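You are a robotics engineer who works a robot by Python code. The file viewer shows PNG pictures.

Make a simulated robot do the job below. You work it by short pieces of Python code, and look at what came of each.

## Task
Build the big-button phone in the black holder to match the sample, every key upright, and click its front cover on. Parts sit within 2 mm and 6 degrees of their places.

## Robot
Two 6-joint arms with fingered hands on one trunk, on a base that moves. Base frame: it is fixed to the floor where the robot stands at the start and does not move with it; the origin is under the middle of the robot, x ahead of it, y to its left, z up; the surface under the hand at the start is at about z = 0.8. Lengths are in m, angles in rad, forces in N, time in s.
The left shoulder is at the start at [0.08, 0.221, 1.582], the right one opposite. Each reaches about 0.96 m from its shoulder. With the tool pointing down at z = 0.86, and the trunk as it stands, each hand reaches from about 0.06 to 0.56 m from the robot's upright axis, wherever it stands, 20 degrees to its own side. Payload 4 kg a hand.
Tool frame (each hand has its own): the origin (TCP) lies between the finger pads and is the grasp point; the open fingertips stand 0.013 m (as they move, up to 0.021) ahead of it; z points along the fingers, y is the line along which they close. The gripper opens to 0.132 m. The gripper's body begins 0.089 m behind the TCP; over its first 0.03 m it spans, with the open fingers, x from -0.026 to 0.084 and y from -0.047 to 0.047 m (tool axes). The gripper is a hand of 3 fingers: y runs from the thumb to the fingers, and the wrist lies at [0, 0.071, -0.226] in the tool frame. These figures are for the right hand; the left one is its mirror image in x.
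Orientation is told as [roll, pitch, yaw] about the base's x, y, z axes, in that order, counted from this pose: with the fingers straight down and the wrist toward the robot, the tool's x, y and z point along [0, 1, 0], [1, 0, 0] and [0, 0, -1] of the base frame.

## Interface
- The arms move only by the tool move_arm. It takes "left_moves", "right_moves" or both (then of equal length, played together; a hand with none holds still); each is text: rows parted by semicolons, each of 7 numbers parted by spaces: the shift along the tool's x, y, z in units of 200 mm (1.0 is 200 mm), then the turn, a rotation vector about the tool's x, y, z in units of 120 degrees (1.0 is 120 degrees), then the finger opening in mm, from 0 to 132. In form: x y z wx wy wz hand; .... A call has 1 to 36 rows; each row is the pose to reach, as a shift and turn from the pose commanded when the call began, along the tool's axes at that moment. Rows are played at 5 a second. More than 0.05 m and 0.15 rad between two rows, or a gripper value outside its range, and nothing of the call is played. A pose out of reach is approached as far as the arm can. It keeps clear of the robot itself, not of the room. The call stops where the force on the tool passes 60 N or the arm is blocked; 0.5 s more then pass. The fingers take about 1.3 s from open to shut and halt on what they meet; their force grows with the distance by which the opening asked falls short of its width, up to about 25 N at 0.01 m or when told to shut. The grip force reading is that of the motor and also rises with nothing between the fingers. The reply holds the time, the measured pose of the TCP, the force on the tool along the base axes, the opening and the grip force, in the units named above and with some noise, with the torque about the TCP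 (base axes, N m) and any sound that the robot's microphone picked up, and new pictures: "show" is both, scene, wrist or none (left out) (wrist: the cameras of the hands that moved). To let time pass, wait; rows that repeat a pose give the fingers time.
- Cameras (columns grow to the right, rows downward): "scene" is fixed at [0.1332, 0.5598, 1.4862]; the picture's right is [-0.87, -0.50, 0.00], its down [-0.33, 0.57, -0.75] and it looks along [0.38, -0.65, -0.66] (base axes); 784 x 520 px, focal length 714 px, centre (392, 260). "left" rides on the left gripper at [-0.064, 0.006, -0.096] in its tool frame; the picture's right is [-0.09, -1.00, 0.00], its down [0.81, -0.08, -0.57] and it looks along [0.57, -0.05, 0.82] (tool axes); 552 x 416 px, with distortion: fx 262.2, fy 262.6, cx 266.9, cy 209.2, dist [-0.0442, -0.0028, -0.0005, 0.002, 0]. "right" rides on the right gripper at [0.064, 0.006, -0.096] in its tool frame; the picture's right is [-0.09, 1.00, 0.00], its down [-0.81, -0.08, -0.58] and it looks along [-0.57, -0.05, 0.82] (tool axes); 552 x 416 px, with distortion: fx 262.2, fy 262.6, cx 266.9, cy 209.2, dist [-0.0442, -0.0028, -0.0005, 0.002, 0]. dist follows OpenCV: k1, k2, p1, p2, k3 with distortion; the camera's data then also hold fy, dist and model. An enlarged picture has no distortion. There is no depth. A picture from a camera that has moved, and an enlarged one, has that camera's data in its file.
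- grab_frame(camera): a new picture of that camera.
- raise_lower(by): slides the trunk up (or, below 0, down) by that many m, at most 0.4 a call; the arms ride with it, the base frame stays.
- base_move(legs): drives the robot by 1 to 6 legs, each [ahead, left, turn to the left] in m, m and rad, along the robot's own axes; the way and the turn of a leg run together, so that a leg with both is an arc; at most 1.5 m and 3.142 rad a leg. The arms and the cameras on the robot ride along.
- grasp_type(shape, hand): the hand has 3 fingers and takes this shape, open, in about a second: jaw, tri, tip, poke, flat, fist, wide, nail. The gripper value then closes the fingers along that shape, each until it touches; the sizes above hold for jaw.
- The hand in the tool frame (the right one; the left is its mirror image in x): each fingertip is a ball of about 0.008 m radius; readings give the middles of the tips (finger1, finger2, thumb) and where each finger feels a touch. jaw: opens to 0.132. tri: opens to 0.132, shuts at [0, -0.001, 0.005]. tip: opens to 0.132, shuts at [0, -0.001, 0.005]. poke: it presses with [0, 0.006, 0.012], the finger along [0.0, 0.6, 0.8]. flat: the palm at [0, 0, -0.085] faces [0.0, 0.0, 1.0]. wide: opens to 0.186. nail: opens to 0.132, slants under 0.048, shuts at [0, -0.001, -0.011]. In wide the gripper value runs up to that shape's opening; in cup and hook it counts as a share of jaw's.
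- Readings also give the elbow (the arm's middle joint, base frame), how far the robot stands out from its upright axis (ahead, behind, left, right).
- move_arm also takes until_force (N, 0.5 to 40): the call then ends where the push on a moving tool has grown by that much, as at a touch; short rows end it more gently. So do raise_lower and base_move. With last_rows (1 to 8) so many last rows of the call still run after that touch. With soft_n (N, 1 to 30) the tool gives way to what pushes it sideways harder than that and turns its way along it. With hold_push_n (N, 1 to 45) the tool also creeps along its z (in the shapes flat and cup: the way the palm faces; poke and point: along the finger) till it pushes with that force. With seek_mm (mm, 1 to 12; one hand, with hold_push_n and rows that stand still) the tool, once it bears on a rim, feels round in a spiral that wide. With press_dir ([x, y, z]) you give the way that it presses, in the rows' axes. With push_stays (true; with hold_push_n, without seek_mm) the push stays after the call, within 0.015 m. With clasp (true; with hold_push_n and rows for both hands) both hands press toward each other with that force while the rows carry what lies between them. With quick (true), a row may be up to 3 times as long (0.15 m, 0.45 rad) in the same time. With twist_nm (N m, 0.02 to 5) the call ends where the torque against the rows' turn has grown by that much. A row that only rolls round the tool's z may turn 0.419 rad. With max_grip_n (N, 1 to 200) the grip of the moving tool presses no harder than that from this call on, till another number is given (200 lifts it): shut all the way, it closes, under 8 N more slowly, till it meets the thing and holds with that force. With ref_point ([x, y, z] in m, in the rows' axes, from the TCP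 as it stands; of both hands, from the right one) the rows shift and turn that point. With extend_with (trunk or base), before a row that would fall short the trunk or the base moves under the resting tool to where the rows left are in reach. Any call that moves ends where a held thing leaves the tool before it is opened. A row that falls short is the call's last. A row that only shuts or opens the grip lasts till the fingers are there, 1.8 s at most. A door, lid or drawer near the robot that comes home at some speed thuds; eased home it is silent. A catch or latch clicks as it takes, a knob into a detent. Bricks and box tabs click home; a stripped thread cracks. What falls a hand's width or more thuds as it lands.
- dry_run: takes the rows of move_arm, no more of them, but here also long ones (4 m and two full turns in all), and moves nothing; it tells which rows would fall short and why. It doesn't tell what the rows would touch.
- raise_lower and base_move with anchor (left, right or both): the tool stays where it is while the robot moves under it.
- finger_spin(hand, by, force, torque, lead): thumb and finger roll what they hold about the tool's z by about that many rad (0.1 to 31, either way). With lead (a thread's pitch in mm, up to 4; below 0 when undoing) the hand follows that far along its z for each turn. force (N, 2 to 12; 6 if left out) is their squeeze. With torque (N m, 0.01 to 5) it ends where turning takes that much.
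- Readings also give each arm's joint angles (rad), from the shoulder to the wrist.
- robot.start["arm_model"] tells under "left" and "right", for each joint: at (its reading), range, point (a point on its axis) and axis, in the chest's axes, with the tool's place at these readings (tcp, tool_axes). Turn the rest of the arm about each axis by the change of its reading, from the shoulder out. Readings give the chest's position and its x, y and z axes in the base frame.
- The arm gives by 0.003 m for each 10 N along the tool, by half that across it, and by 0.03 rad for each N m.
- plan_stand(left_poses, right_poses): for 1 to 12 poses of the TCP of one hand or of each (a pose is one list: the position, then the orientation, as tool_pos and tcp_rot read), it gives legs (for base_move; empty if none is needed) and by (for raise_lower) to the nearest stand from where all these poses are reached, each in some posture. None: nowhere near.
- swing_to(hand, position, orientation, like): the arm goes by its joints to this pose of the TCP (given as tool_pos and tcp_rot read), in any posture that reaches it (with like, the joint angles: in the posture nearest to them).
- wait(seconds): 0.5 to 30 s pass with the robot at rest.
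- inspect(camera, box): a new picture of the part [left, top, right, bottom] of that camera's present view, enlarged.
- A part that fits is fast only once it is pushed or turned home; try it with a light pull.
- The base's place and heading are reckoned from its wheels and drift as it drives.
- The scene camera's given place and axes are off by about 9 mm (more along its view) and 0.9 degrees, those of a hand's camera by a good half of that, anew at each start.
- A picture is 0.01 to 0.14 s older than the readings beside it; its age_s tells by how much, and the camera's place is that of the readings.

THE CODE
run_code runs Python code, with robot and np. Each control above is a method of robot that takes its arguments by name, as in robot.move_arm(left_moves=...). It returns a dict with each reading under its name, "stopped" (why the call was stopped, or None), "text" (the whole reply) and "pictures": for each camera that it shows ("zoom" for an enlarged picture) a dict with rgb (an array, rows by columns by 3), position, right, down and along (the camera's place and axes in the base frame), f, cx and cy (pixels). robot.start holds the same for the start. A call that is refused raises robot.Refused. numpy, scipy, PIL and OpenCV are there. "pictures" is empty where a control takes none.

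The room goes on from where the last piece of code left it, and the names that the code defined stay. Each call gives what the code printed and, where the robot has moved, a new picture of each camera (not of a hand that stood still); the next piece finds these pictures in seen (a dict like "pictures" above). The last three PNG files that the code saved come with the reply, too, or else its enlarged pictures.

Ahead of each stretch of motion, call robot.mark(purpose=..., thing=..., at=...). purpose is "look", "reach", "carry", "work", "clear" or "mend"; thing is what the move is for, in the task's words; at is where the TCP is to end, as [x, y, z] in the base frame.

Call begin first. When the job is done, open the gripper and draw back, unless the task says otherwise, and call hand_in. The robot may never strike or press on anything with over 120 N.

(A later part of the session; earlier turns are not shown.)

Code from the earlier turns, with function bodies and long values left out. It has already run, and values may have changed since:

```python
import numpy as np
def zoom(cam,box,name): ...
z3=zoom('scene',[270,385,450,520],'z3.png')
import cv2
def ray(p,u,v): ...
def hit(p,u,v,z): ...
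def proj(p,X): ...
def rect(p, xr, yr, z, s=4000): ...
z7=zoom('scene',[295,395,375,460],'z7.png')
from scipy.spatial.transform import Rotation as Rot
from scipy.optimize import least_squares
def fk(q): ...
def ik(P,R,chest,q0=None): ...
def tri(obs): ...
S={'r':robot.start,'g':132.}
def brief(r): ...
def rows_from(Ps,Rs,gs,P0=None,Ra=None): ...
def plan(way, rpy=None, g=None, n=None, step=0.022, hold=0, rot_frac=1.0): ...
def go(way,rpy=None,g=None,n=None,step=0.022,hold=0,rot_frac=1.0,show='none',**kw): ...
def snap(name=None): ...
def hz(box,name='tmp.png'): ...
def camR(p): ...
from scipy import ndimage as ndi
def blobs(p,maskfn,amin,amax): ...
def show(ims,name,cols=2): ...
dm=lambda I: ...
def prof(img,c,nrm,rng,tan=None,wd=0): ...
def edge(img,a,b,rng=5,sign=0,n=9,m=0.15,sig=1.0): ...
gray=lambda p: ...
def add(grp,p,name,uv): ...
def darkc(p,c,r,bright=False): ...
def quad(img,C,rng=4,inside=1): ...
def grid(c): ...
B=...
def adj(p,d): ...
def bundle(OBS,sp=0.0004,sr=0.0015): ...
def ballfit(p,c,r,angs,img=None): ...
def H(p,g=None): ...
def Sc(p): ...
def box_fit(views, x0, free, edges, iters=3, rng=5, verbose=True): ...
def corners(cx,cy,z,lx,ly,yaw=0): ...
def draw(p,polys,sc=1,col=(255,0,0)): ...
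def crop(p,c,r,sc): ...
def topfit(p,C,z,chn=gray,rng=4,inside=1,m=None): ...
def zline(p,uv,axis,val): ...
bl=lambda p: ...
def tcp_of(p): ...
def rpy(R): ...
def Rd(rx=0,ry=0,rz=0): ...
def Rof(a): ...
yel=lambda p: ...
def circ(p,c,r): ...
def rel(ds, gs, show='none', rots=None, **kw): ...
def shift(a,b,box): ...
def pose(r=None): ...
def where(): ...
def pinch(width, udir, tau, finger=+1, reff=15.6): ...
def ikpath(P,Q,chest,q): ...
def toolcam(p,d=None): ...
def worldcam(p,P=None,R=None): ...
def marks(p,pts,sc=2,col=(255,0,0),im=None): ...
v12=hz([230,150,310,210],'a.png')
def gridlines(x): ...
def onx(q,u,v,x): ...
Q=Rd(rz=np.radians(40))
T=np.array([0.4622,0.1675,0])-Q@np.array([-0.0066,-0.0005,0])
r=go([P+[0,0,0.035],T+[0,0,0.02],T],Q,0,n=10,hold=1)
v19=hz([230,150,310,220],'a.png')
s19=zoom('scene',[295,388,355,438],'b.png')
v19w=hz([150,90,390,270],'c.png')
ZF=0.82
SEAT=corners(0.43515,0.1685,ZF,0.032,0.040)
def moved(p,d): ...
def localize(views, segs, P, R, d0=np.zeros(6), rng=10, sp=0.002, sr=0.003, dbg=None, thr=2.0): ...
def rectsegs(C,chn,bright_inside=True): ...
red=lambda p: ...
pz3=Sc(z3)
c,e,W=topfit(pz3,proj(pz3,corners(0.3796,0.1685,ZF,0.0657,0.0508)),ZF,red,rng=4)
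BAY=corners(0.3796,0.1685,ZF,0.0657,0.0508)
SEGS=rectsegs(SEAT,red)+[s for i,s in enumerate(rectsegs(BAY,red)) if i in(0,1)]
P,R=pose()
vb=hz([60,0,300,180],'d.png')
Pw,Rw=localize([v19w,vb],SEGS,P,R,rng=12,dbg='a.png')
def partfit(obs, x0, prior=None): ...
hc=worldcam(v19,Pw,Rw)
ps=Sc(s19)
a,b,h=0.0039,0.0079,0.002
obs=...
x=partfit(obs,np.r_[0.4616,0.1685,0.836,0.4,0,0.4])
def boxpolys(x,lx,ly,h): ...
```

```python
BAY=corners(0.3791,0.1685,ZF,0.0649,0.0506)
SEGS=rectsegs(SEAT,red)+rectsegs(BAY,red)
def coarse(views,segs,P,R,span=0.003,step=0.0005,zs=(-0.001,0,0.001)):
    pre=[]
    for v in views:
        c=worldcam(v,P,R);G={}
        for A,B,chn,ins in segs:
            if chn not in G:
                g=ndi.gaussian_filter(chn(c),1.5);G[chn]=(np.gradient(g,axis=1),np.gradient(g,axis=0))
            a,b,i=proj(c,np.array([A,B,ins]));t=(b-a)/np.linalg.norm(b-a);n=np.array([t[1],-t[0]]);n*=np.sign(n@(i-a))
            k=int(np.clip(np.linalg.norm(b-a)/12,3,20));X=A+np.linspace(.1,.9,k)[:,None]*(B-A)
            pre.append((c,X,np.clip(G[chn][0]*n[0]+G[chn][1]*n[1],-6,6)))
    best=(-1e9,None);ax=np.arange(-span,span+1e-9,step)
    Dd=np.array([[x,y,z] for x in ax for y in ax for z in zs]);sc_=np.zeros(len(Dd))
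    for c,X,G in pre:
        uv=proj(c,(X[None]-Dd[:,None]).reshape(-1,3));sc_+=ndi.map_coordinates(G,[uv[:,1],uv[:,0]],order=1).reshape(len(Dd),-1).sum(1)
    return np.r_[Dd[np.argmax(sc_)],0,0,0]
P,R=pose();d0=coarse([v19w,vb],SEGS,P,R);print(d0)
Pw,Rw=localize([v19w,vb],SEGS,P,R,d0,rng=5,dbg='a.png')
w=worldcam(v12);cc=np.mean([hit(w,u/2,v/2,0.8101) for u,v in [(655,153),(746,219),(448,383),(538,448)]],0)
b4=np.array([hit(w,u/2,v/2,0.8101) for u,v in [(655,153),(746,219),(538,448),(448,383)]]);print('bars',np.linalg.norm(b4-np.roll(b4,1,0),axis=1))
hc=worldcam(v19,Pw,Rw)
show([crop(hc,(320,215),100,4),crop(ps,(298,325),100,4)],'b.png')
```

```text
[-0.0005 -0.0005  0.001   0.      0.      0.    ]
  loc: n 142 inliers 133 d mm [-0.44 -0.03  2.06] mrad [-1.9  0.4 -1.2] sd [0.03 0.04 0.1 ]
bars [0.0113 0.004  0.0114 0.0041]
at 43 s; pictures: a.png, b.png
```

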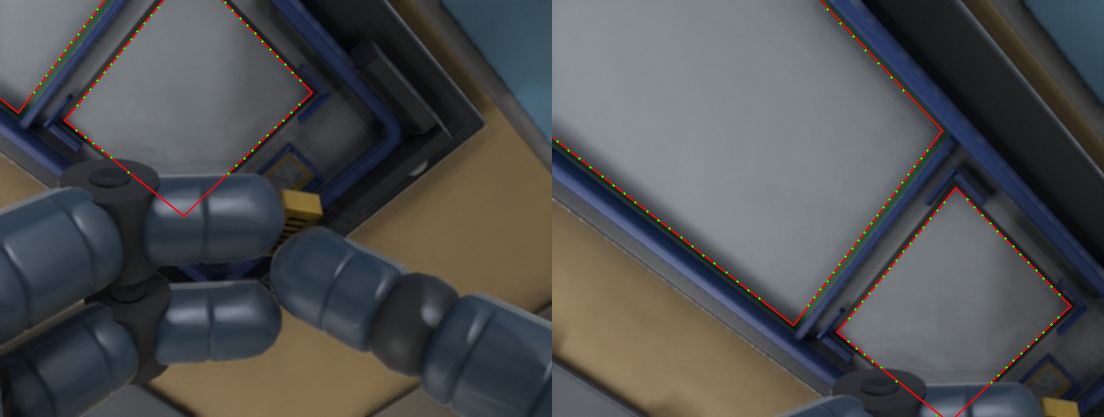

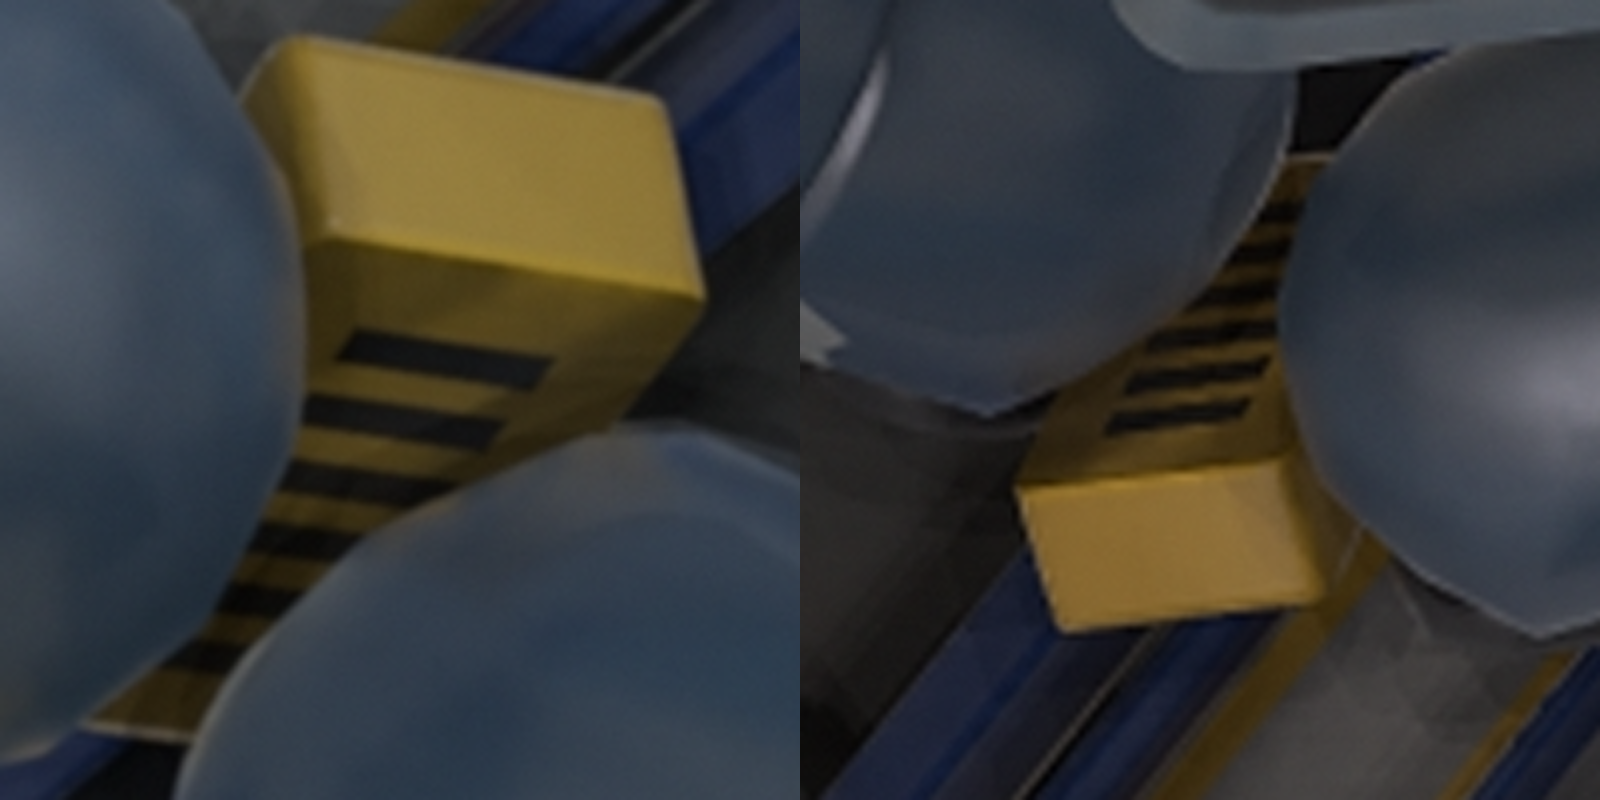

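```python
c1=crop(hc,(320,215),100,4);c2=crop(ps,(298,325),100,4);m=1e-3
pts=[(c1,(-2,5.65,2),357,328),(c1,(2,5.65,2),556,360),(c1,(2,4.55,2),540,392),(c1,(-2,4.55,2),334,361),(c1,(2,3.6,2),505,422),(c1,(2,2.5,2),487,452),
(c1,(-3.9,7.95,2),318,236),(c1,(3.9,7.95,2),708,298),(c1,(-3.9,7.95,-2),285,33),(c1,(3.9,7.95,-2),662,95),
(c2,(2,5.65,2),305,438),(c2,(-2,5.65,2),445,418),(c2,(2,4.55,2),313,415),(c2,(-2,4.55,2),453,395),(c2,(2,3.6,2),322,397),(c2,(-2,3.6,2),463,377),(c2,(-2,2.5,2),472,355),
(c2,(3.9,7.95,2),215,487),(c2,(-3.9,7.95,2),485,455),(c2,(3.9,7.95,-2),262,636),(c2,(-3.9,7.95,-2),527,602)]
lines=[(c1,(-4,-8,2),(4,-8,2),[(85,724),(185,741)]),(c2,(-4,-8,2),(4,-8,2),[(485,156),(535,154)])]
def partfit(pts,lines,x0,offs=True):
    cams=list({id(o[0]):o[0] for o in pts}.values())
    def f(x):
        M=Rot.from_rotvec(x[3:6]).as_matrix();off=lambda c:(x[6:8] if(len(cams)>1 and c is cams[1]) else 0)
        T=lambda X:x[:3]+M@np.array(X)*1e-3
        res=[(proj(c,T(X))[0]+off(c)-[u,v])/3 for c,X,u,v in pts]
        for c,A,B,U in lines:
            a,b=proj(c,np.array([T(A),T(B)]))+off(c);t=(b-a)/np.linalg.norm(b-a);res.append((np.array(U)-a)@np.array([t[1],-t[0]])/3)
        return np.r_[np.concatenate(res),x[6:8]/10]
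    s=least_squares(f,np.r_[x0,0,0],x_scale=[1e-3]*3+[.03]*3+[10,10]);print('  res',(3*s.fun).round(0),'off',s.x[6:]);return s.x[:6]
x=partfit(pts,lines,x);print(x[:3],np.degrees(Rot.from_rotvec(x[3:]).as_euler('xyz')),'in tool',Rw.T@(x[:3]-Pw))
Ms=Rot.from_rotvec(x[3:]).as_matrix();ct=Rw.T@(x[:3]-Pw)
Qn=Ms.T@Rw;print('tool axes to level it',Qn.T,np.degrees(Rot.from_matrix(Ms.T).magnitude()))
# lowest points of the hand relative to the speaker's middle, once levelled
for nm,X,r_ in [('f1 ball',(-12,7.4,-11),8),('f2 ball',(12,5.2,-12),8),('thumb',(0,-8,-12),9),('f1 dip',(-12,26.5,-15),9.5),('f2 dip',(12,24.3,-16),9.5),('th dip',(0,-25,-23),10),('f2 nail',(17,-0.5,-3),0),('th nail',(5,-5,-1.3),0),('f2 pip',(12,40,-33),11),('th pip',(0,-50,-45),13),('cam',(-65,7,-104),25)]:
    v=Qn@(np.array(X)*1e-3-ct)*1e3;print(nm,v.round(1),'low',round(v[2]-r_,1))
q,e=ikpath(np.array([0.4616,0.1685,0.83])-Qn@ct,Qn,np.array([0.005,0,1.4916]),np.array(S['r']['left_joint angles']));print(q,e)
```

```text
res [  1.  -4.   3.  -8.  -9.  -5.  -3.  -2.   3.  -6.  -6.  -2.  -2.  -2.   6.  -6.  -4.  13.  11.  14.  -0.   1.  -3.   2.   3.   2.  -0.   3.   4.   1.  -0.
   2.   2.   2.   1.   7.  -1.   3.  -4. -14.  -1. -17.   7.   0.  -6.  -1.  -1.   4.] off [-1.8747 11.7757]
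[0.4613 0.1704 0.8388] [21.3504 16.9795 25.9441] in tool [-0.0068 -0.0015 -0.0043]
tool axes to level it [[ 0.2266 -0.8805  0.4165]
 [-0.9303 -0.3222 -0.1751]
 [ 0.2884 -0.3478 -0.8921]] 35.17373431293806
f1 ball [-11.4   4.1   2.3] low -5.7
f2 ball [ -4.2 -16.   13.5] low 5.5
thumb [ 5.4 -1.2 10.8] low 1.8
f1 dip [-30.3  -0.7   2.5] low -7.0
f2 dip [-23.1 -20.8  13.8] low 4.3
th dip [18.   8.1 23.6] low 13.6
f2 nail [  4.9 -21.7   8.6] low 8.6
th nail [  6.8 -10.3   2.9] low 2.9
f2 pip [-42.6 -19.9  26.2] low 15.2
th pip [35.  23.8 47.6] low 34.6
cam [-49.8  83.2  63.2] low 38.2
[-0.0179 -0.3033  0.      1.6709  0.1122 -0.411  -2.7434] 4.980624912271987e-11
at 43 s; pictures: none, as the robot has not moved
```

```python
SPKSEAT=np.array([0.4616,0.1683,ZF+0.002])
P,R=pose()
T=SPKSEAT+[0,0,0.0095]-Qn@ct-(Pw-P)
r=go([T+[0,0,0.003],T],Qn@Rw.T@R,0,n=8,hold=1);print(r['left_fingertips'],r.get('left_touch'))
v20=hz([230,150,310,220],'a.png');s20=zoom('scene',[295,395,355,440],'b.png');v20w=hz([120,100,400,310],'c.png')
```

```text
t 45.7 stop None pos [0.4653, 0.1596, 0.8284] rot [0.435, 0.176, -2.799] F [-0.8, 0.0, 0.3] w 0.0 gf 3.1 q [-0.03, -0.309, 0.0, 1.686, 0.066, -0.412, -2.69] chest 1.4916
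[[-0.0121, 0.0081, -0.0095], [0.0118, 0.0052, -0.0121], [-0.0004, -0.007, -0.0124]] [[-0.0087, 0.0027, -0.0038], None, [-0.0047, -0.0053, -0.0019]]
at 46 s; pictures: scene, left, a.png, b.png, c.png
```

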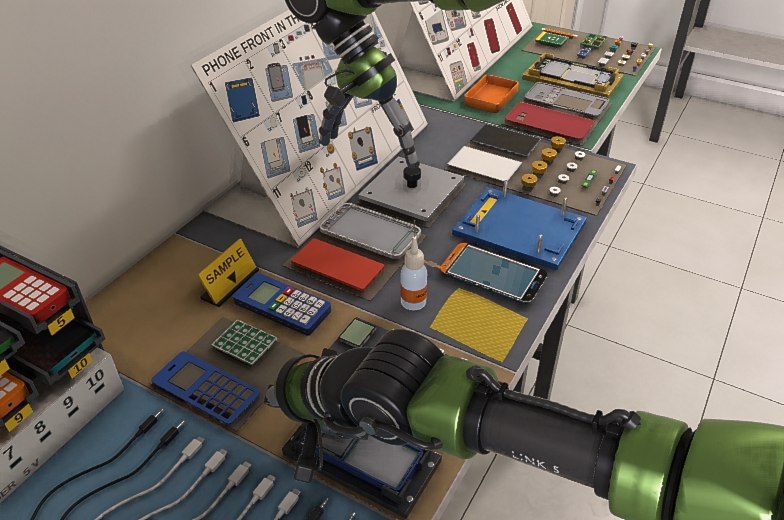

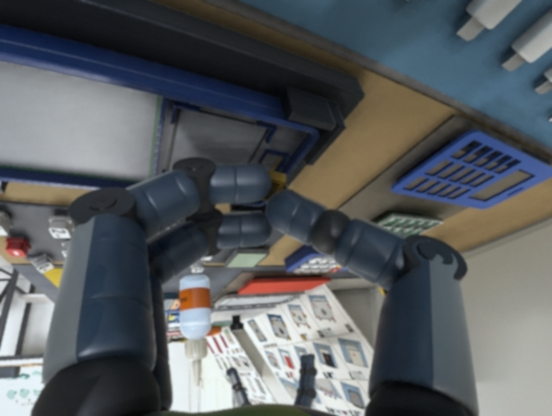

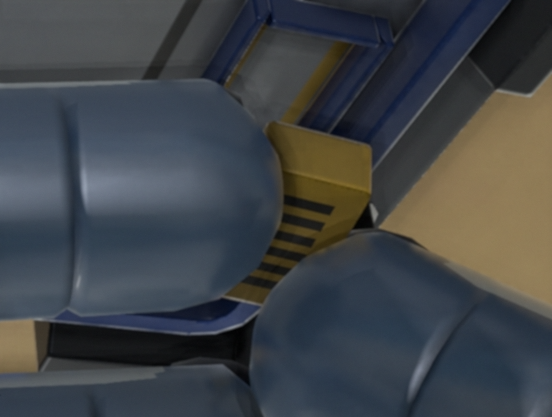

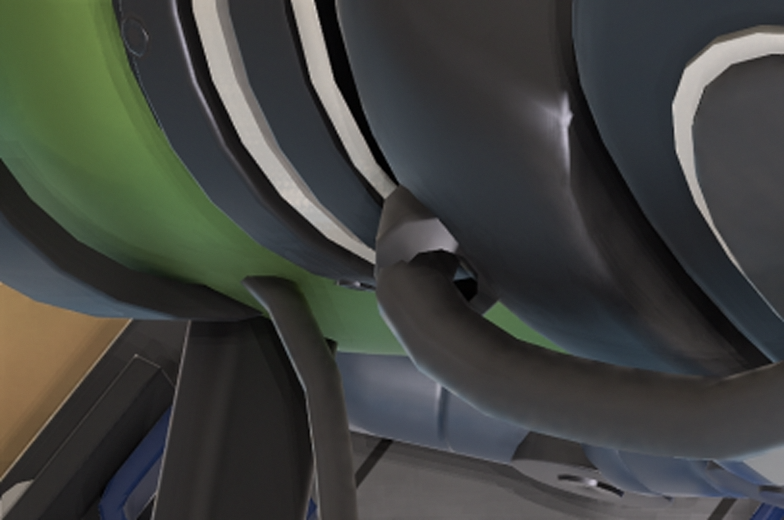

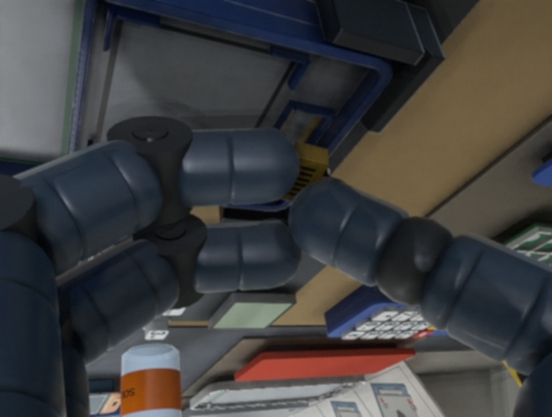

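```python
P,R=pose()
vb=hz([0,60,200,210],'d.png')
SG=[SEGS[i] for i in(0,2,4,5)]
d0=coarse([v20w,vb],SG,P,R);print(d0)
Pw,Rw=localize([v20w,vb],SG,P,R,d0,rng=5,dbg='a.png')
hc=worldcam(v20,Pw,Rw)
c1=crop(hc,(300,210),110,4)
c3=crop(hc,(300,110),110,4)
SPI=corners(0.4616,0.1683,ZF,0.0054,0.0133)
show([c1,draw(c3,[SPI,corners(0.4616,0.1683,ZF+0.0025,0.0112,0.0192)])],'b.png')
```

```text
[-0.002  -0.0015  0.001   0.      0.      0.    ]
  loc: n 85 inliers 85 d mm [-1.87 -2.77  0.2 ] mrad [-0.6 -2.8 -2.1] sd [0.02 0.32 0.2 ]
at 46 s; pictures: d.png, a.png, b.png
```

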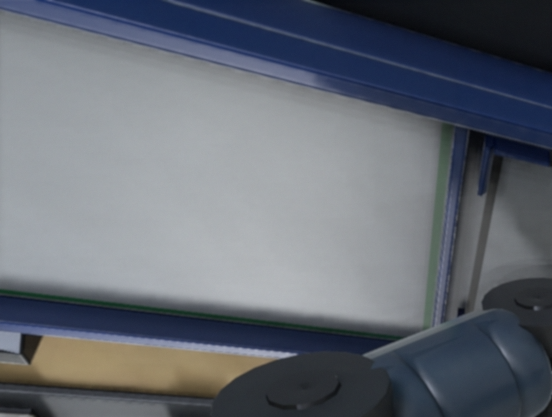

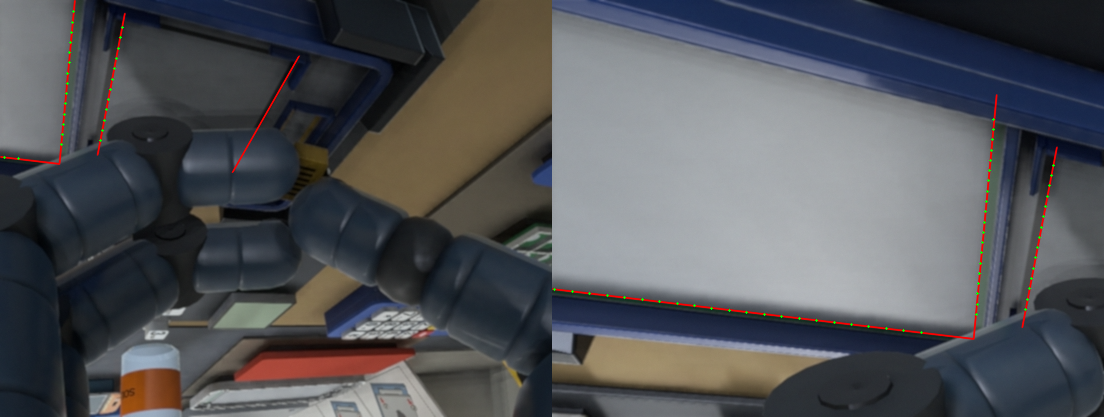

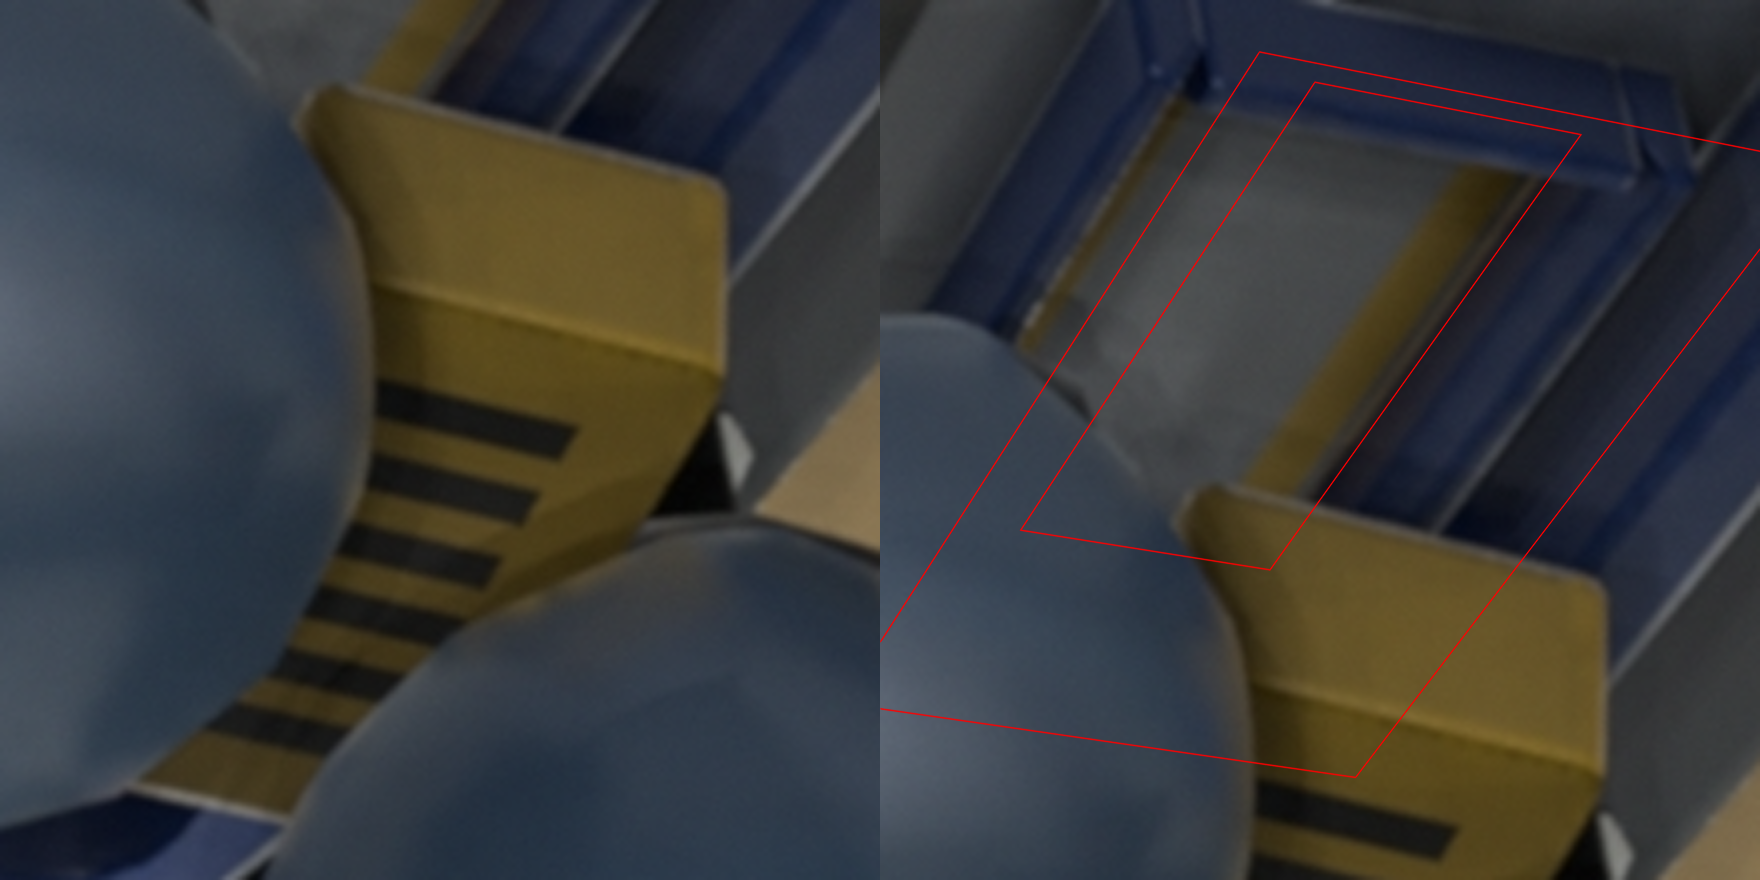

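```python
c,e,W=topfit(Sc(z7),proj(Sc(z7),SPI),ZF,bl,rng=4);print('speaker seat',c,e)
SPI=corners(c[0],c[1],ZF,0.0054,0.0134)
SS=rectsegs(SPI,bl)
A,B=SPI[0],SPI[1];part=(A+(B-A)*0.2,A+(B-A)*0.85,bl,SS[0][3])
sA,sB=SEAT[0],SEAT[1]
SG=[(sA+(sB-sA)*0.05,sA+(sB-sA)*0.55,red,SEGS[0][3]),SEGS[2],SEGS[4],SEGS[5],part]
vc=hz([150,90,330,200],'d.png')
d0=coarse([v20w,vb,v20,vc],SG,P,R,span=0.005,zs=np.arange(-0.004,0.0041,0.0005));print(d0)
Pw,Rw=localize([v20w,vb,v20,vc],SG,P,R,d0,rng=6,dbg='a.png',thr=1.0)
hc=worldcam(v20,Pw,Rw);c1=crop(hc,(300,210),110,4);c3=crop(hc,(300,110),110,4)
pts=[(c1,(2,5.65,2),580,428),(c1,(2,4.55,2),560,462),(c1,(2,3.6,2),541,494),(c1,(2,2.5,2),523,526),(c1,(2,1.55,2),502,560),(c1,(2,0.45,2),485,590),
(c1,(3.9,7.95,2),726,376),(c1,(-3.9,7.95,-2),330,82),(c1,(3.9,7.95,-2),728,184)]
lines=[(c1,(-4,-8,2),(4,-8,2),[(135,788),(280,820)]),(c1,(-4,8,2),(4,8,2),[(385,288),(690,364)]),(c1,(-2,5.65,2),(2,5.65,2),[(385,382)]),(c1,(-2,-4.55,2),(2,-4.55,2),[(240,704),(340,727)]),(c1,(4,8,2),(4,-8,2),[(650,520)])]
x=partfit(pts,lines,np.r_[Pw+Rw@ct,0,0,0]);print(x[:3],np.degrees(Rot.from_rotvec(x[3:]).as_euler('xyz')),'in tool',Rw.T@(x[:3]-Pw),'was',ct)
show([draw(c1,boxpolys(x,.008,.016,.004)),draw(c3,[SPI,corners(c[0],c[1],ZF+0.0025,0.0112,0.0192)])],'b.png')
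```

```text
Traceback (most recent call last):
  File "code49", line 2, in <module>
    c,e,W=topfit(Sc(z7),proj(Sc(z7),SPI),ZF,bl,rng=4);print('speaker seat',c,e)
          ~~~~~~^^^^^^^^^^^^^^^^^^^^^^^^^^^^^^^^^^^^^
  File "code23", line 3, in topfit
    Q=quad(chn(p),C,rng,inside);W=np.array([hit(p,u,v,z) for u,v in Q])
  File "code20", line 7, in quad
    vx,vy,x0,y0=cv2.fitLine(E[:,:2].astype(np.float32),cv2.DIST_HUBER,0.3,0.01,0.01).ravel()
                ~~~~~~~~~~~^^^^^^^^^^^^^^^^^^^^^^^^^^^^^^^^^^^^^^^^^^^^^^^^^^^^^^^^^
cv2.error: OpenCV(4.12.0) /io/opencv/modules/imgproc/src/linefit.cpp:50: error: (-215:Assertion failed) count > 0 in function 'fitLine2D_wods'
at 46 s; pictures: none, as the robot has not moved
```

```python
p7=Sc(z7);k=crop(p7,(270,255),100,5);sc_=1000/966
W=np.array([hit(k,(u-966)*sc_,v*sc_,ZF) for u,v in [(1243,636),(1508,304),(1657,380),(1400,712)]]);print(W,W.mean(0))
c,e,W=topfit(p7,proj(p7,W),ZF,bl,rng=3);print('speaker seat',c,e)
SPI=corners(c[0],c[1],ZF,e[1]*1e-3,e[0]*1e-3);SPKSEAT=np.r_[c[:2],ZF+0.002]
SS=rectsegs(SPI,bl)
A,B=SPI[0],SPI[1];part=(A+(B-A)*0.25,A+(B-A)*0.75,bl,SS[0][3])
sA,sB=SEAT[0],SEAT[1]
SG=[(sA+(sB-sA)*0.05,sA+(sB-sA)*0.55,red,SEGS[0][3]),SEGS[2],SEGS[4],SEGS[5],part]
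vc=hz([150,90,330,200],'d.png')
d0=coarse([v20w,vb,v20,vc],SG,P,R,span=0.005,zs=np.arange(-0.004,0.0041,0.0005));print(d0)
Pw,Rw=localize([v20w,vb,v20,vc],SG,P,R,d0,rng=6,dbg='a.png',thr=1.0)
hc=worldcam(v20,Pw,Rw);c1=crop(hc,(300,210),110,4);c3=crop(hc,(300,110),110,4)
pts=[(c1,(2,5.65,2),580,428),(c1,(2,4.55,2),560,462),(c1,(2,3.6,2),541,494),(c1,(2,2.5,2),523,526),(c1,(2,1.55,2),502,560),(c1,(2,0.45,2),485,590),
(c1,(3.9,7.95,2),726,376),(c1,(-3.9,7.95,-2),330,82),(c1,(3.9,7.95,-2),728,184)]
lines=[(c1,(-4,-8,2),(4,-8,2),[(135,788),(280,820)]),(c1,(-4,8,2),(4,8,2),[(385,288),(690,364)]),(c1,(-2,5.65,2),(2,5.65,2),[(385,382)]),(c1,(-2,-4.55,2),(2,-4.55,2),[(240,704),(340,727)]),(c1,(4,8,2),(4,-8,2),[(650,520)])]
x=partfit(pts,lines,np.r_[Pw+Rw@ct,0,0,0]);print(x[:3],np.degrees(Rot.from_rotvec(x[3:]).as_euler('xyz')),'in tool',Rw.T@(x[:3]-Pw),'was',ct)
show([draw(c1,boxpolys(x,.008,.016,.004)),draw(c3,[SPI,corners(c[0],c[1],ZF+0.0025,0.0112,0.0192)])],'b.png')
```

```text
[[0.4636 0.1753 0.82  ]
 [0.4635 0.1616 0.82  ]
 [0.4581 0.1616 0.82  ]
 [0.458  0.1753 0.82  ]] [0.4608 0.1685 0.82  ]
speaker seat [0.4608 0.1685 0.82  ] [13.71  5.66 13.69  5.65]
[-0.002  -0.0015  0.002   0.      0.      0.    ]
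  loc: n 154 inliers 124 d mm [-1.91 -0.65  1.81] mrad [ 0.5 -3.6 -2.6] sd [0.02 0.2  0.04]
  res [  2.  -2.   1.  -0.   1.  -2.  -2.   1.   1.  -3.  -2.   1.   6.  -1. -14.   6.   7.  13.  -0.   1.  -2.  -2.  -5.  -2.  -2.   3.   0.   0.] off [0. 0.]
[0.4608 0.1668 0.8318] [ -0.3706 -12.0765   6.2382] in tool [-0.0068 -0.0005 -0.0049] was [-0.0068 -0.0015 -0.0043]
at 46 s; pictures: d.png, a.png, b.png
```

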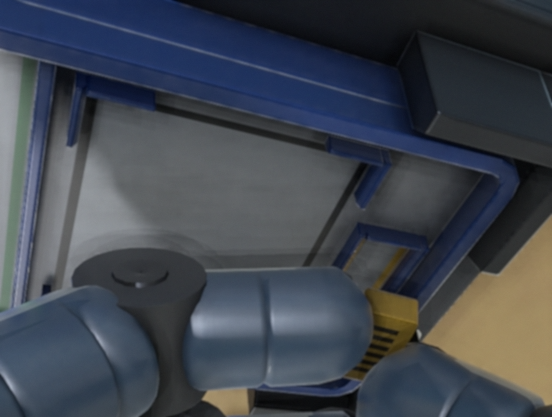

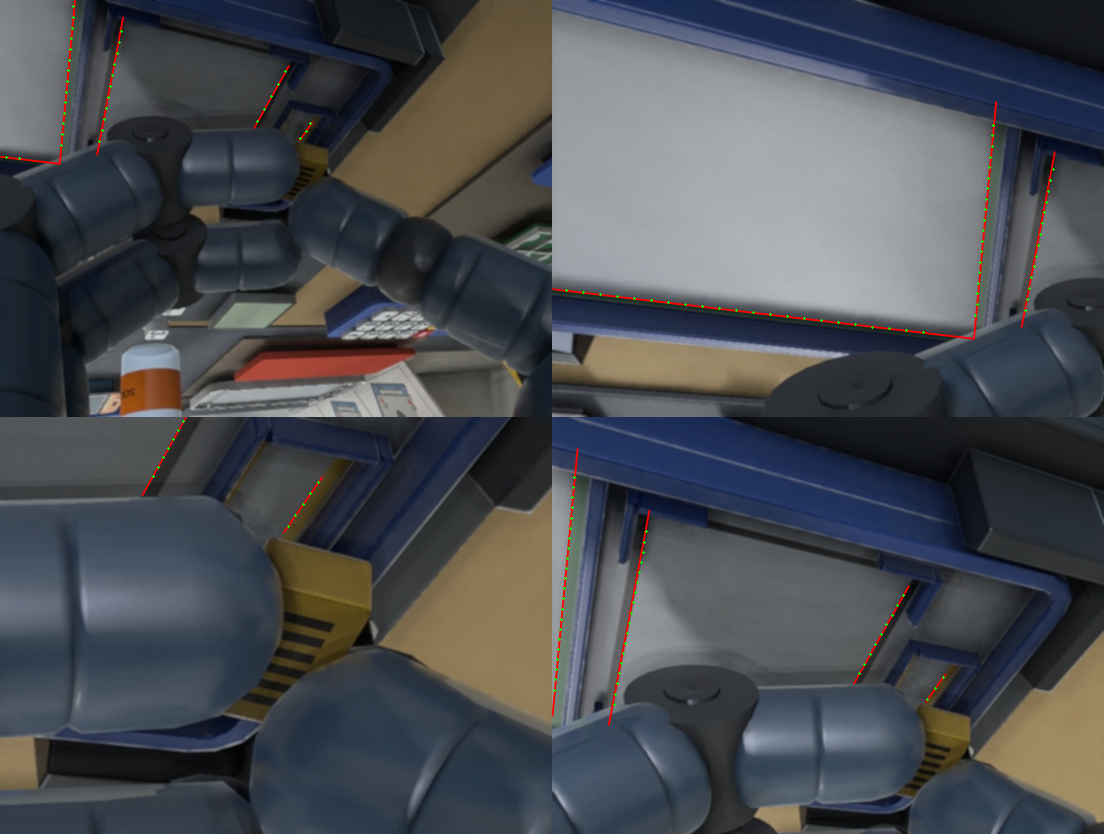

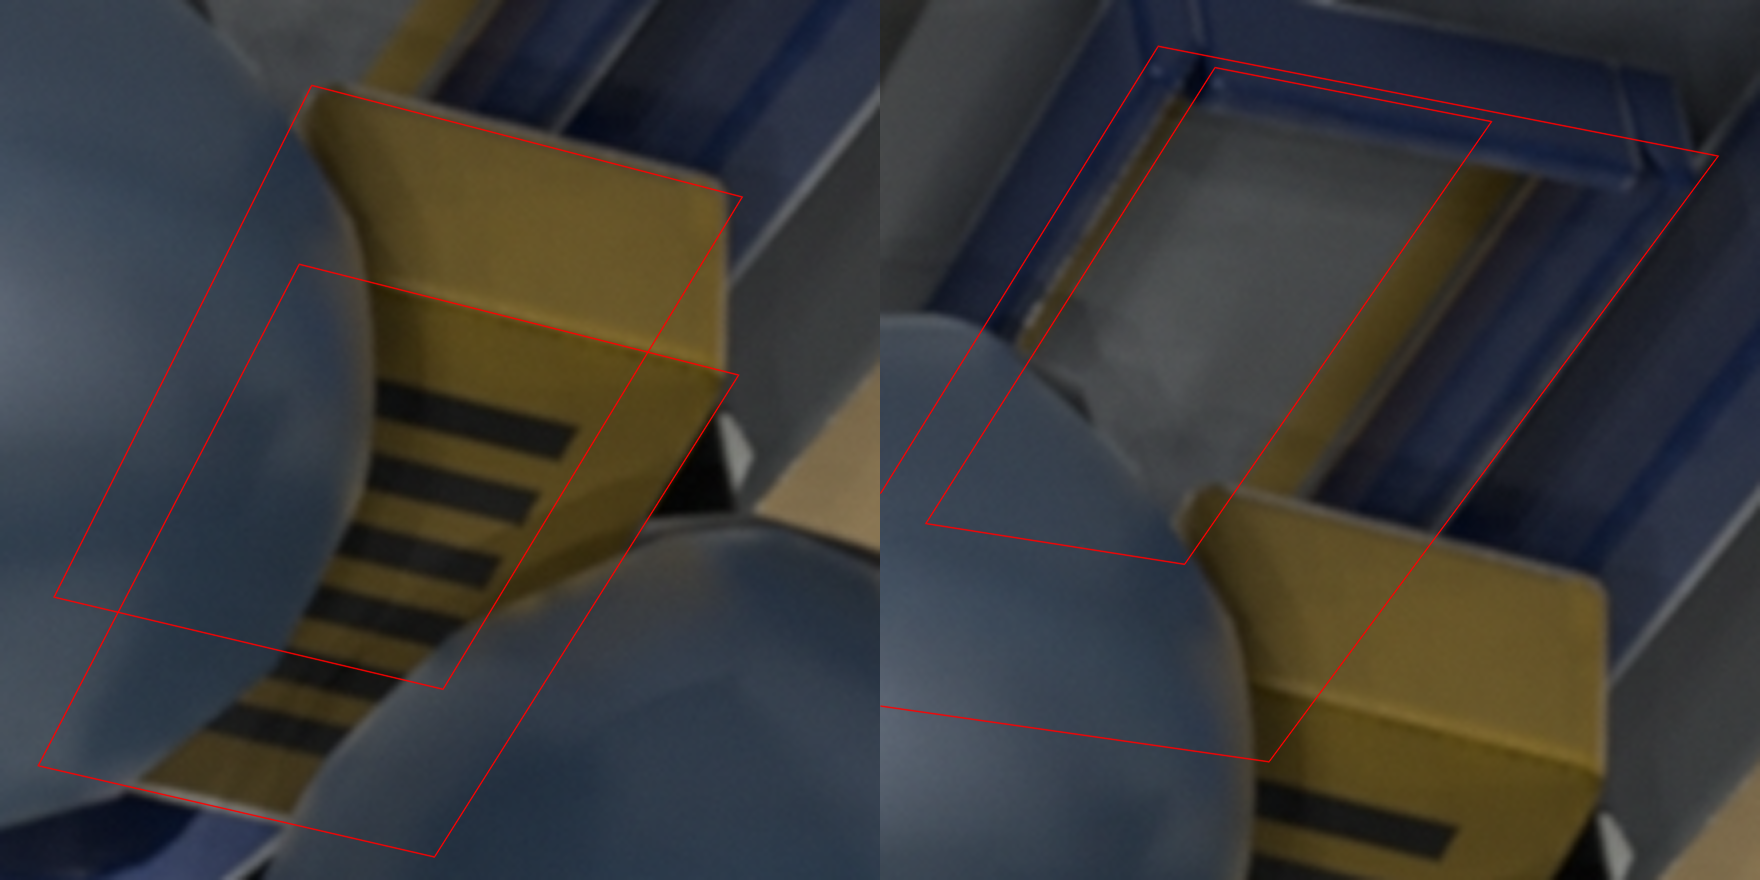

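```python
def shift_part(c_now,c_goal,Pw,w=(0,0,0),n=3,g=0,hold=1,**kw):
    # move so that a held point goes from c_now to c_goal while the hand turns by w about it
    ds=[];ws=[]
    for i in range(1,n+1):
        s=0.5-0.5*np.cos(np.pi*i/n);M=Rot.from_rotvec(np.array(w)*s).as_matrix()
        ds.append(c_now+(c_goal-c_now)*s+M@(Pw-c_now)-Pw);ws.append(np.array(w)*s)
    ds+=[ds[-1]]*hold;ws+=[ws[-1]]*hold
    return rel(ds,[g]*len(ds),rots=ws,**kw)
ct=Rw.T@(x[:3]-Pw);Ms=Rw.T@Rot.from_rotvec(x[3:]).as_matrix()
r=shift_part(x[:3],np.array([0.4608,0.1685,0.8265]),Pw,np.radians([0,9.5,-5.5]),n=4)
v21=hz([230,150,310,220],'a.png');s21=zoom('scene',[295,395,355,440],'b.png');v21w=hz([120,100,400,310],'c.png')
```

```text
t 46.8 stop None pos [0.4635, 0.1597, 0.8242] rot [0.393, 0.019, -2.904] F [0.0, 0.2, 1.0] w 0.0 gf 3.1 q [0.021, -0.223, 0.0, 1.656, 0.243, -0.654, -2.916] chest 1.4916
  tips [[-0.0118, 0.0079, -0.0112], [0.0118, 0.0052, -0.0121], [0.0003, -0.0084, -0.0108]] touch [[-0.0098, 0.0027, -0.0044], None, [-0.0054, -0.0047, -0.0015]] []
at 47 s; pictures: scene, left, a.png, b.png, c.png
```

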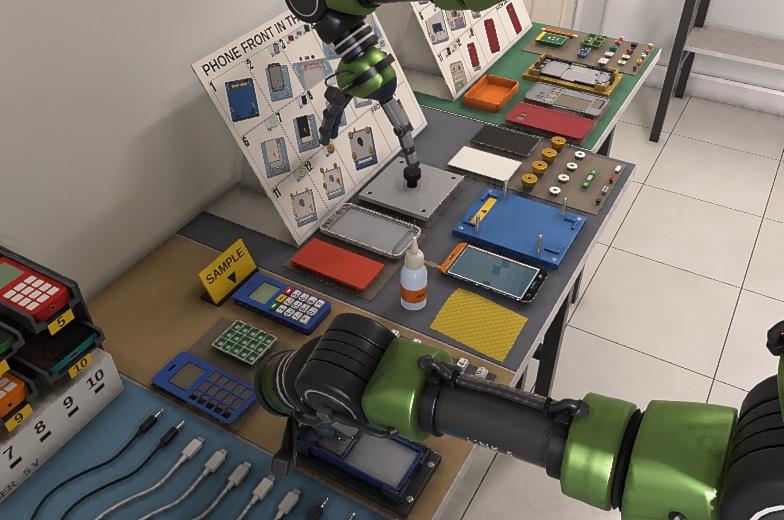

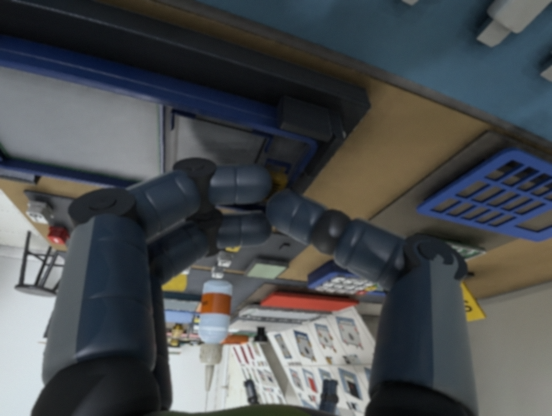

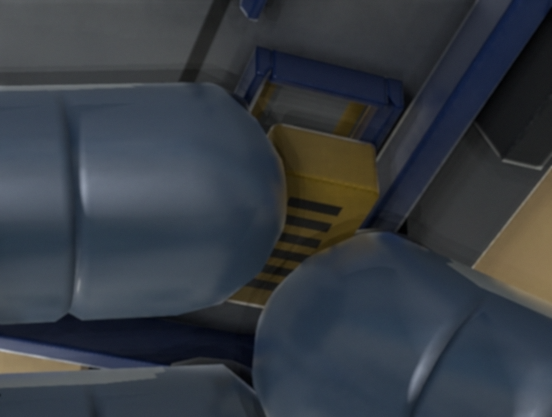

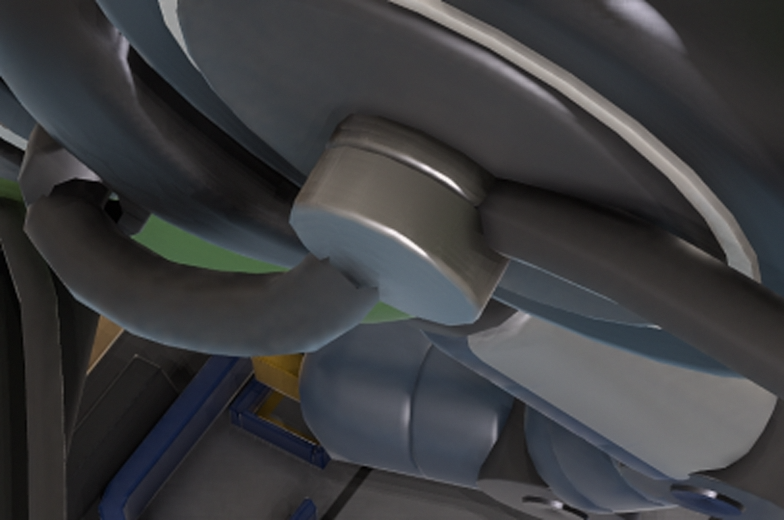

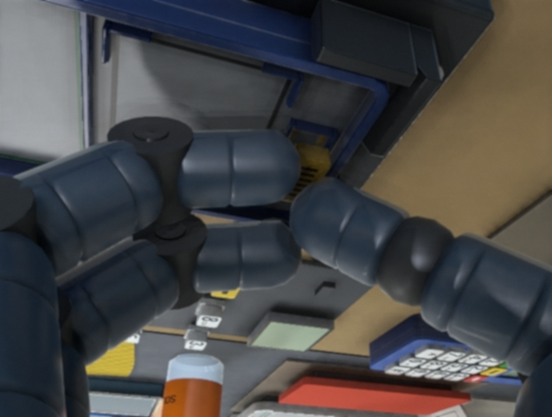

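```python
P,R=pose()
vb=hz([0,60,200,210],'d.png');vc=hz([150,90,330,200],'d.png');s22=zoom('scene',[308,418,332,436],'c.png')
d0=coarse([v21w,vb,v21,vc],SG[:4],P,R,span=0.004,zs=np.arange(-0.002,0.0041,0.0005));print(d0)
Pw,Rw=localize([v21w,vb,v21,vc],SG[:4],P,R,d0,rng=6,thr=1.0)
hc=worldcam(v21,Pw,Rw);c1=crop(hc,(310,170),130,3);c2=Sc(s22)
x=np.r_[Pw+Rw@ct,Rot.from_matrix(Rw@Ms).as_rotvec()];print(x[:3],np.degrees(x[3:]))
FR=[corners(0.4608,0.1685,ZF+0.0025,0.0106,0.0186),SPI]
show([draw(c1,boxpolys(x,.008,.016,.004)+FR),draw(c2,boxpolys(x,.008,.016,.004)+FR)],'b.png')
```

```text
[-0.0015 -0.002   0.0015  0.      0.      0.    ]
  loc: n 131 inliers 104 d mm [-1.4  -2.53  1.45] mrad [-1.  -4.8 -2.7] sd [0.02 0.21 0.08]
[0.4606 0.1653 0.8275] [-0.138  -2.836   0.4157]
at 47 s; pictures: d.png, c.png, b.png
```

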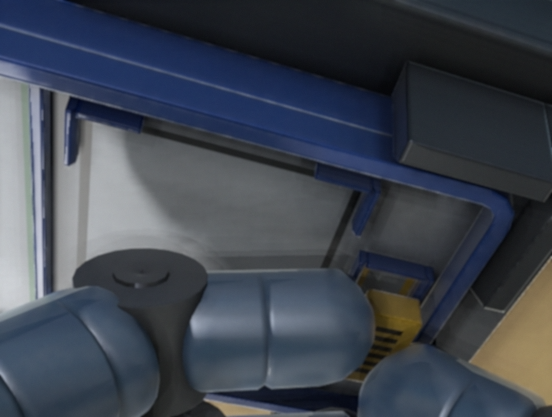

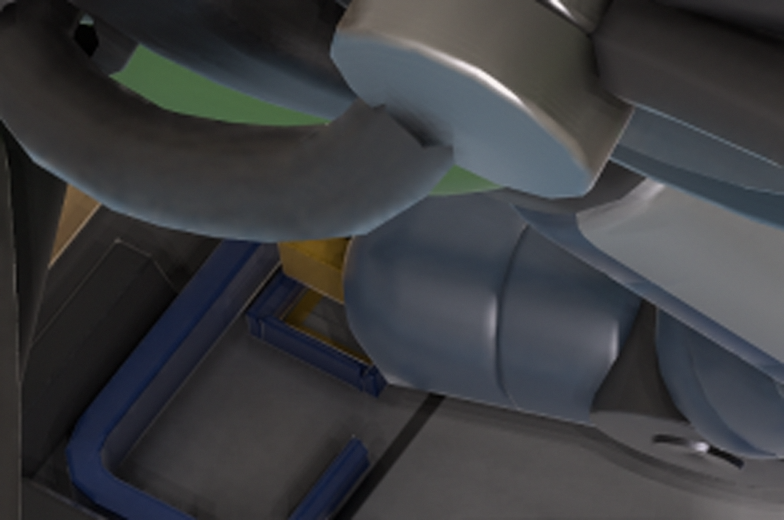

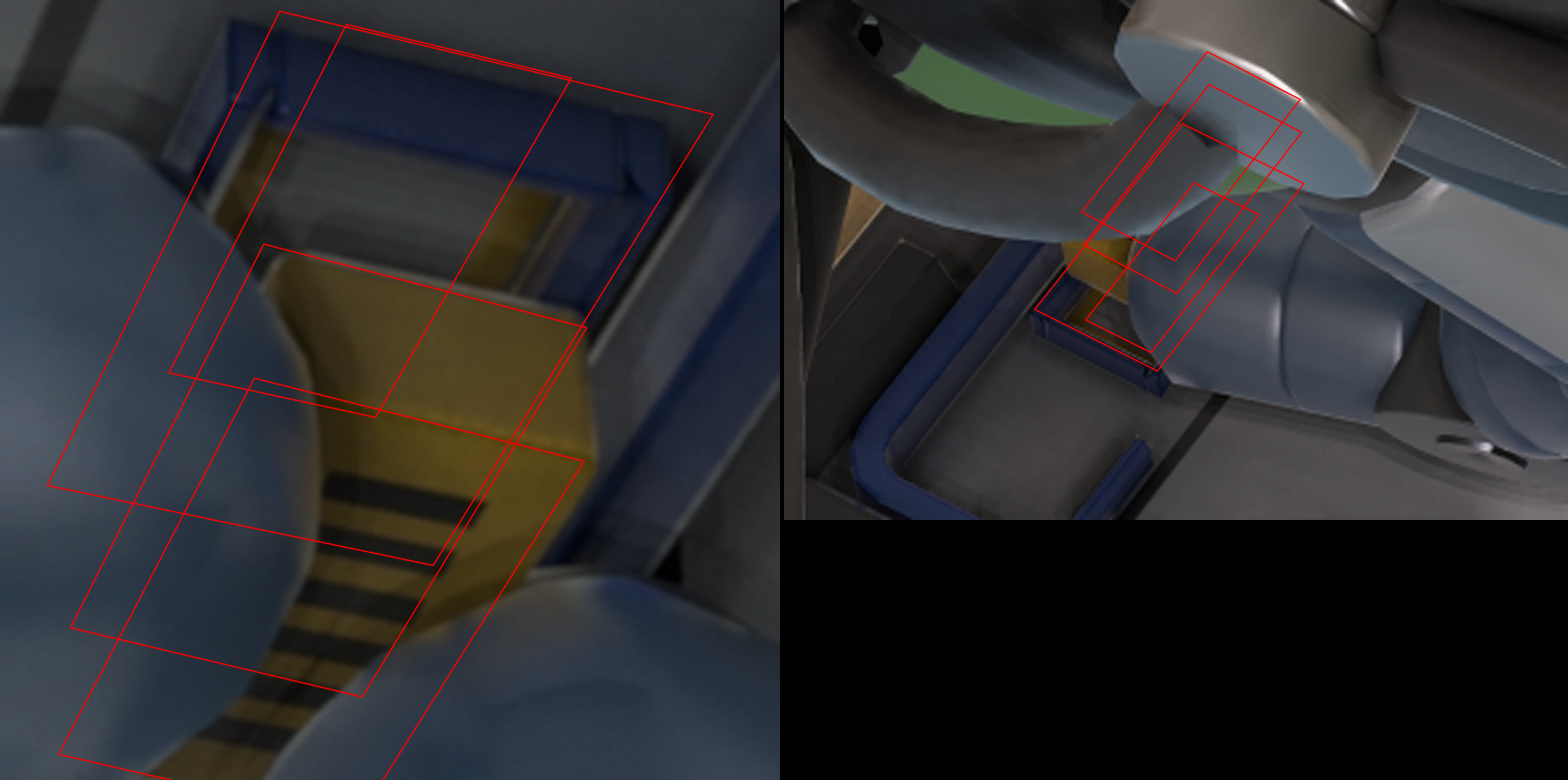

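```python
Fb=hit(c2,251,334,ZF);Fb2=hit(c2,381,396,ZF);print('frame foot',Fb,Fb2)
Ft=zline(c2,(247,315),1,Fb[1]);print('top',Ft)
Fb2=np.array([2*0.4608-Fb[0],Fb[1],ZF]);Ft2=np.r_[Fb2[:2],Ft[2]];Ft=np.r_[Fb[:2],Ft[2]]
def f(d):
    q=dict(c1);q['position']=c1['position']+d
    return np.r_[(proj(q,np.array([Fb,Fb2,Ft,Ft2]))-[[668,122],[231,18],[672,198],[228,85]]).ravel()/3,d/0.002]
s=least_squares(f,np.zeros(3),x_scale=1e-3);print(s.x,s.fun.round(1));q=dict(c1);q['position']=c1['position']+s.x
print('bottom +x',tri([(q,583,318),(c2,283,273)]));print('top +x',tri([(q,599,458),(c2,279,243)]))
for z in[0.8232,0.824,0.825]:print(z,hit(q,583,318,z),hit(q,283,252,z),hit(c2,283,273,z),hit(c2,343,303,z))
```

```text
frame foot [0.4661 0.1781 0.82  ] [0.455  0.1779 0.82  ]
top [0.4662 0.1781 0.8222]
[ 0.0013 -0.0001 -0.0034] [-0.  -0.3 -0.2 -0.2 -0.1 -1.5  0.4  1.9  0.6 -0.  -1.7]
bottom +x (array([0.4654, 0.1745, 0.8232]), [array([3.4, 2.2]), array([0.9, 0.1])])
top +x (array([0.4654, 0.1748, 0.8274]), [array([-4.8, -2.8]), array([-1.5, -1.8])])
0.8232 [0.4653 0.1745 0.8232] [0.458  0.1745 0.8232] [0.4655 0.1744 0.8232] [0.4603 0.1744 0.8232]
0.824 [0.4649 0.1754 0.824 ] [0.4577 0.1754 0.824 ] [0.4652 0.1749 0.824 ] [0.46   0.1749 0.824 ]
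0.825 [0.4645 0.1765 0.825 ] [0.4573 0.1765 0.825 ] [0.4647 0.1754 0.825 ] [0.4595 0.1754 0.825 ]
at 47 s; pictures: none, as the robot has not moved
```

```python
d=(-0.0008,0.0019,0)
r=rel([d,d],[0,0])
v22=hz([230,150,310,220],'a.png');s23=zoom('scene',[308,418,332,436],'b.png')
c1=crop(worldcam(v22,Pw,Rw),(310,170),130,3)
show([c1,draw(Sc(s23),[corners(0.4608,0.1685,0.8232,.008,.016)])],'c.png')
```

```text
t 47.4 stop None pos [0.4624, 0.1616, 0.8245] rot [0.393, 0.019, -2.906] F [0.2, -0.9, 1.8] w 0.0 gf 3.0 q [0.028, -0.223, 0.0, 1.656, 0.25, -0.656, -2.927] chest 1.4916
  tips [[-0.0118, 0.0079, -0.0112], [0.0118, 0.0052, -0.0121], [0.0003, -0.0084, -0.0108]] touch [[-0.0111, 0.0029, -0.0031], None, [-0.005, -0.0054, -0.0022]] []
at 47 s; pictures: scene, a.png, b.png, c.png
```

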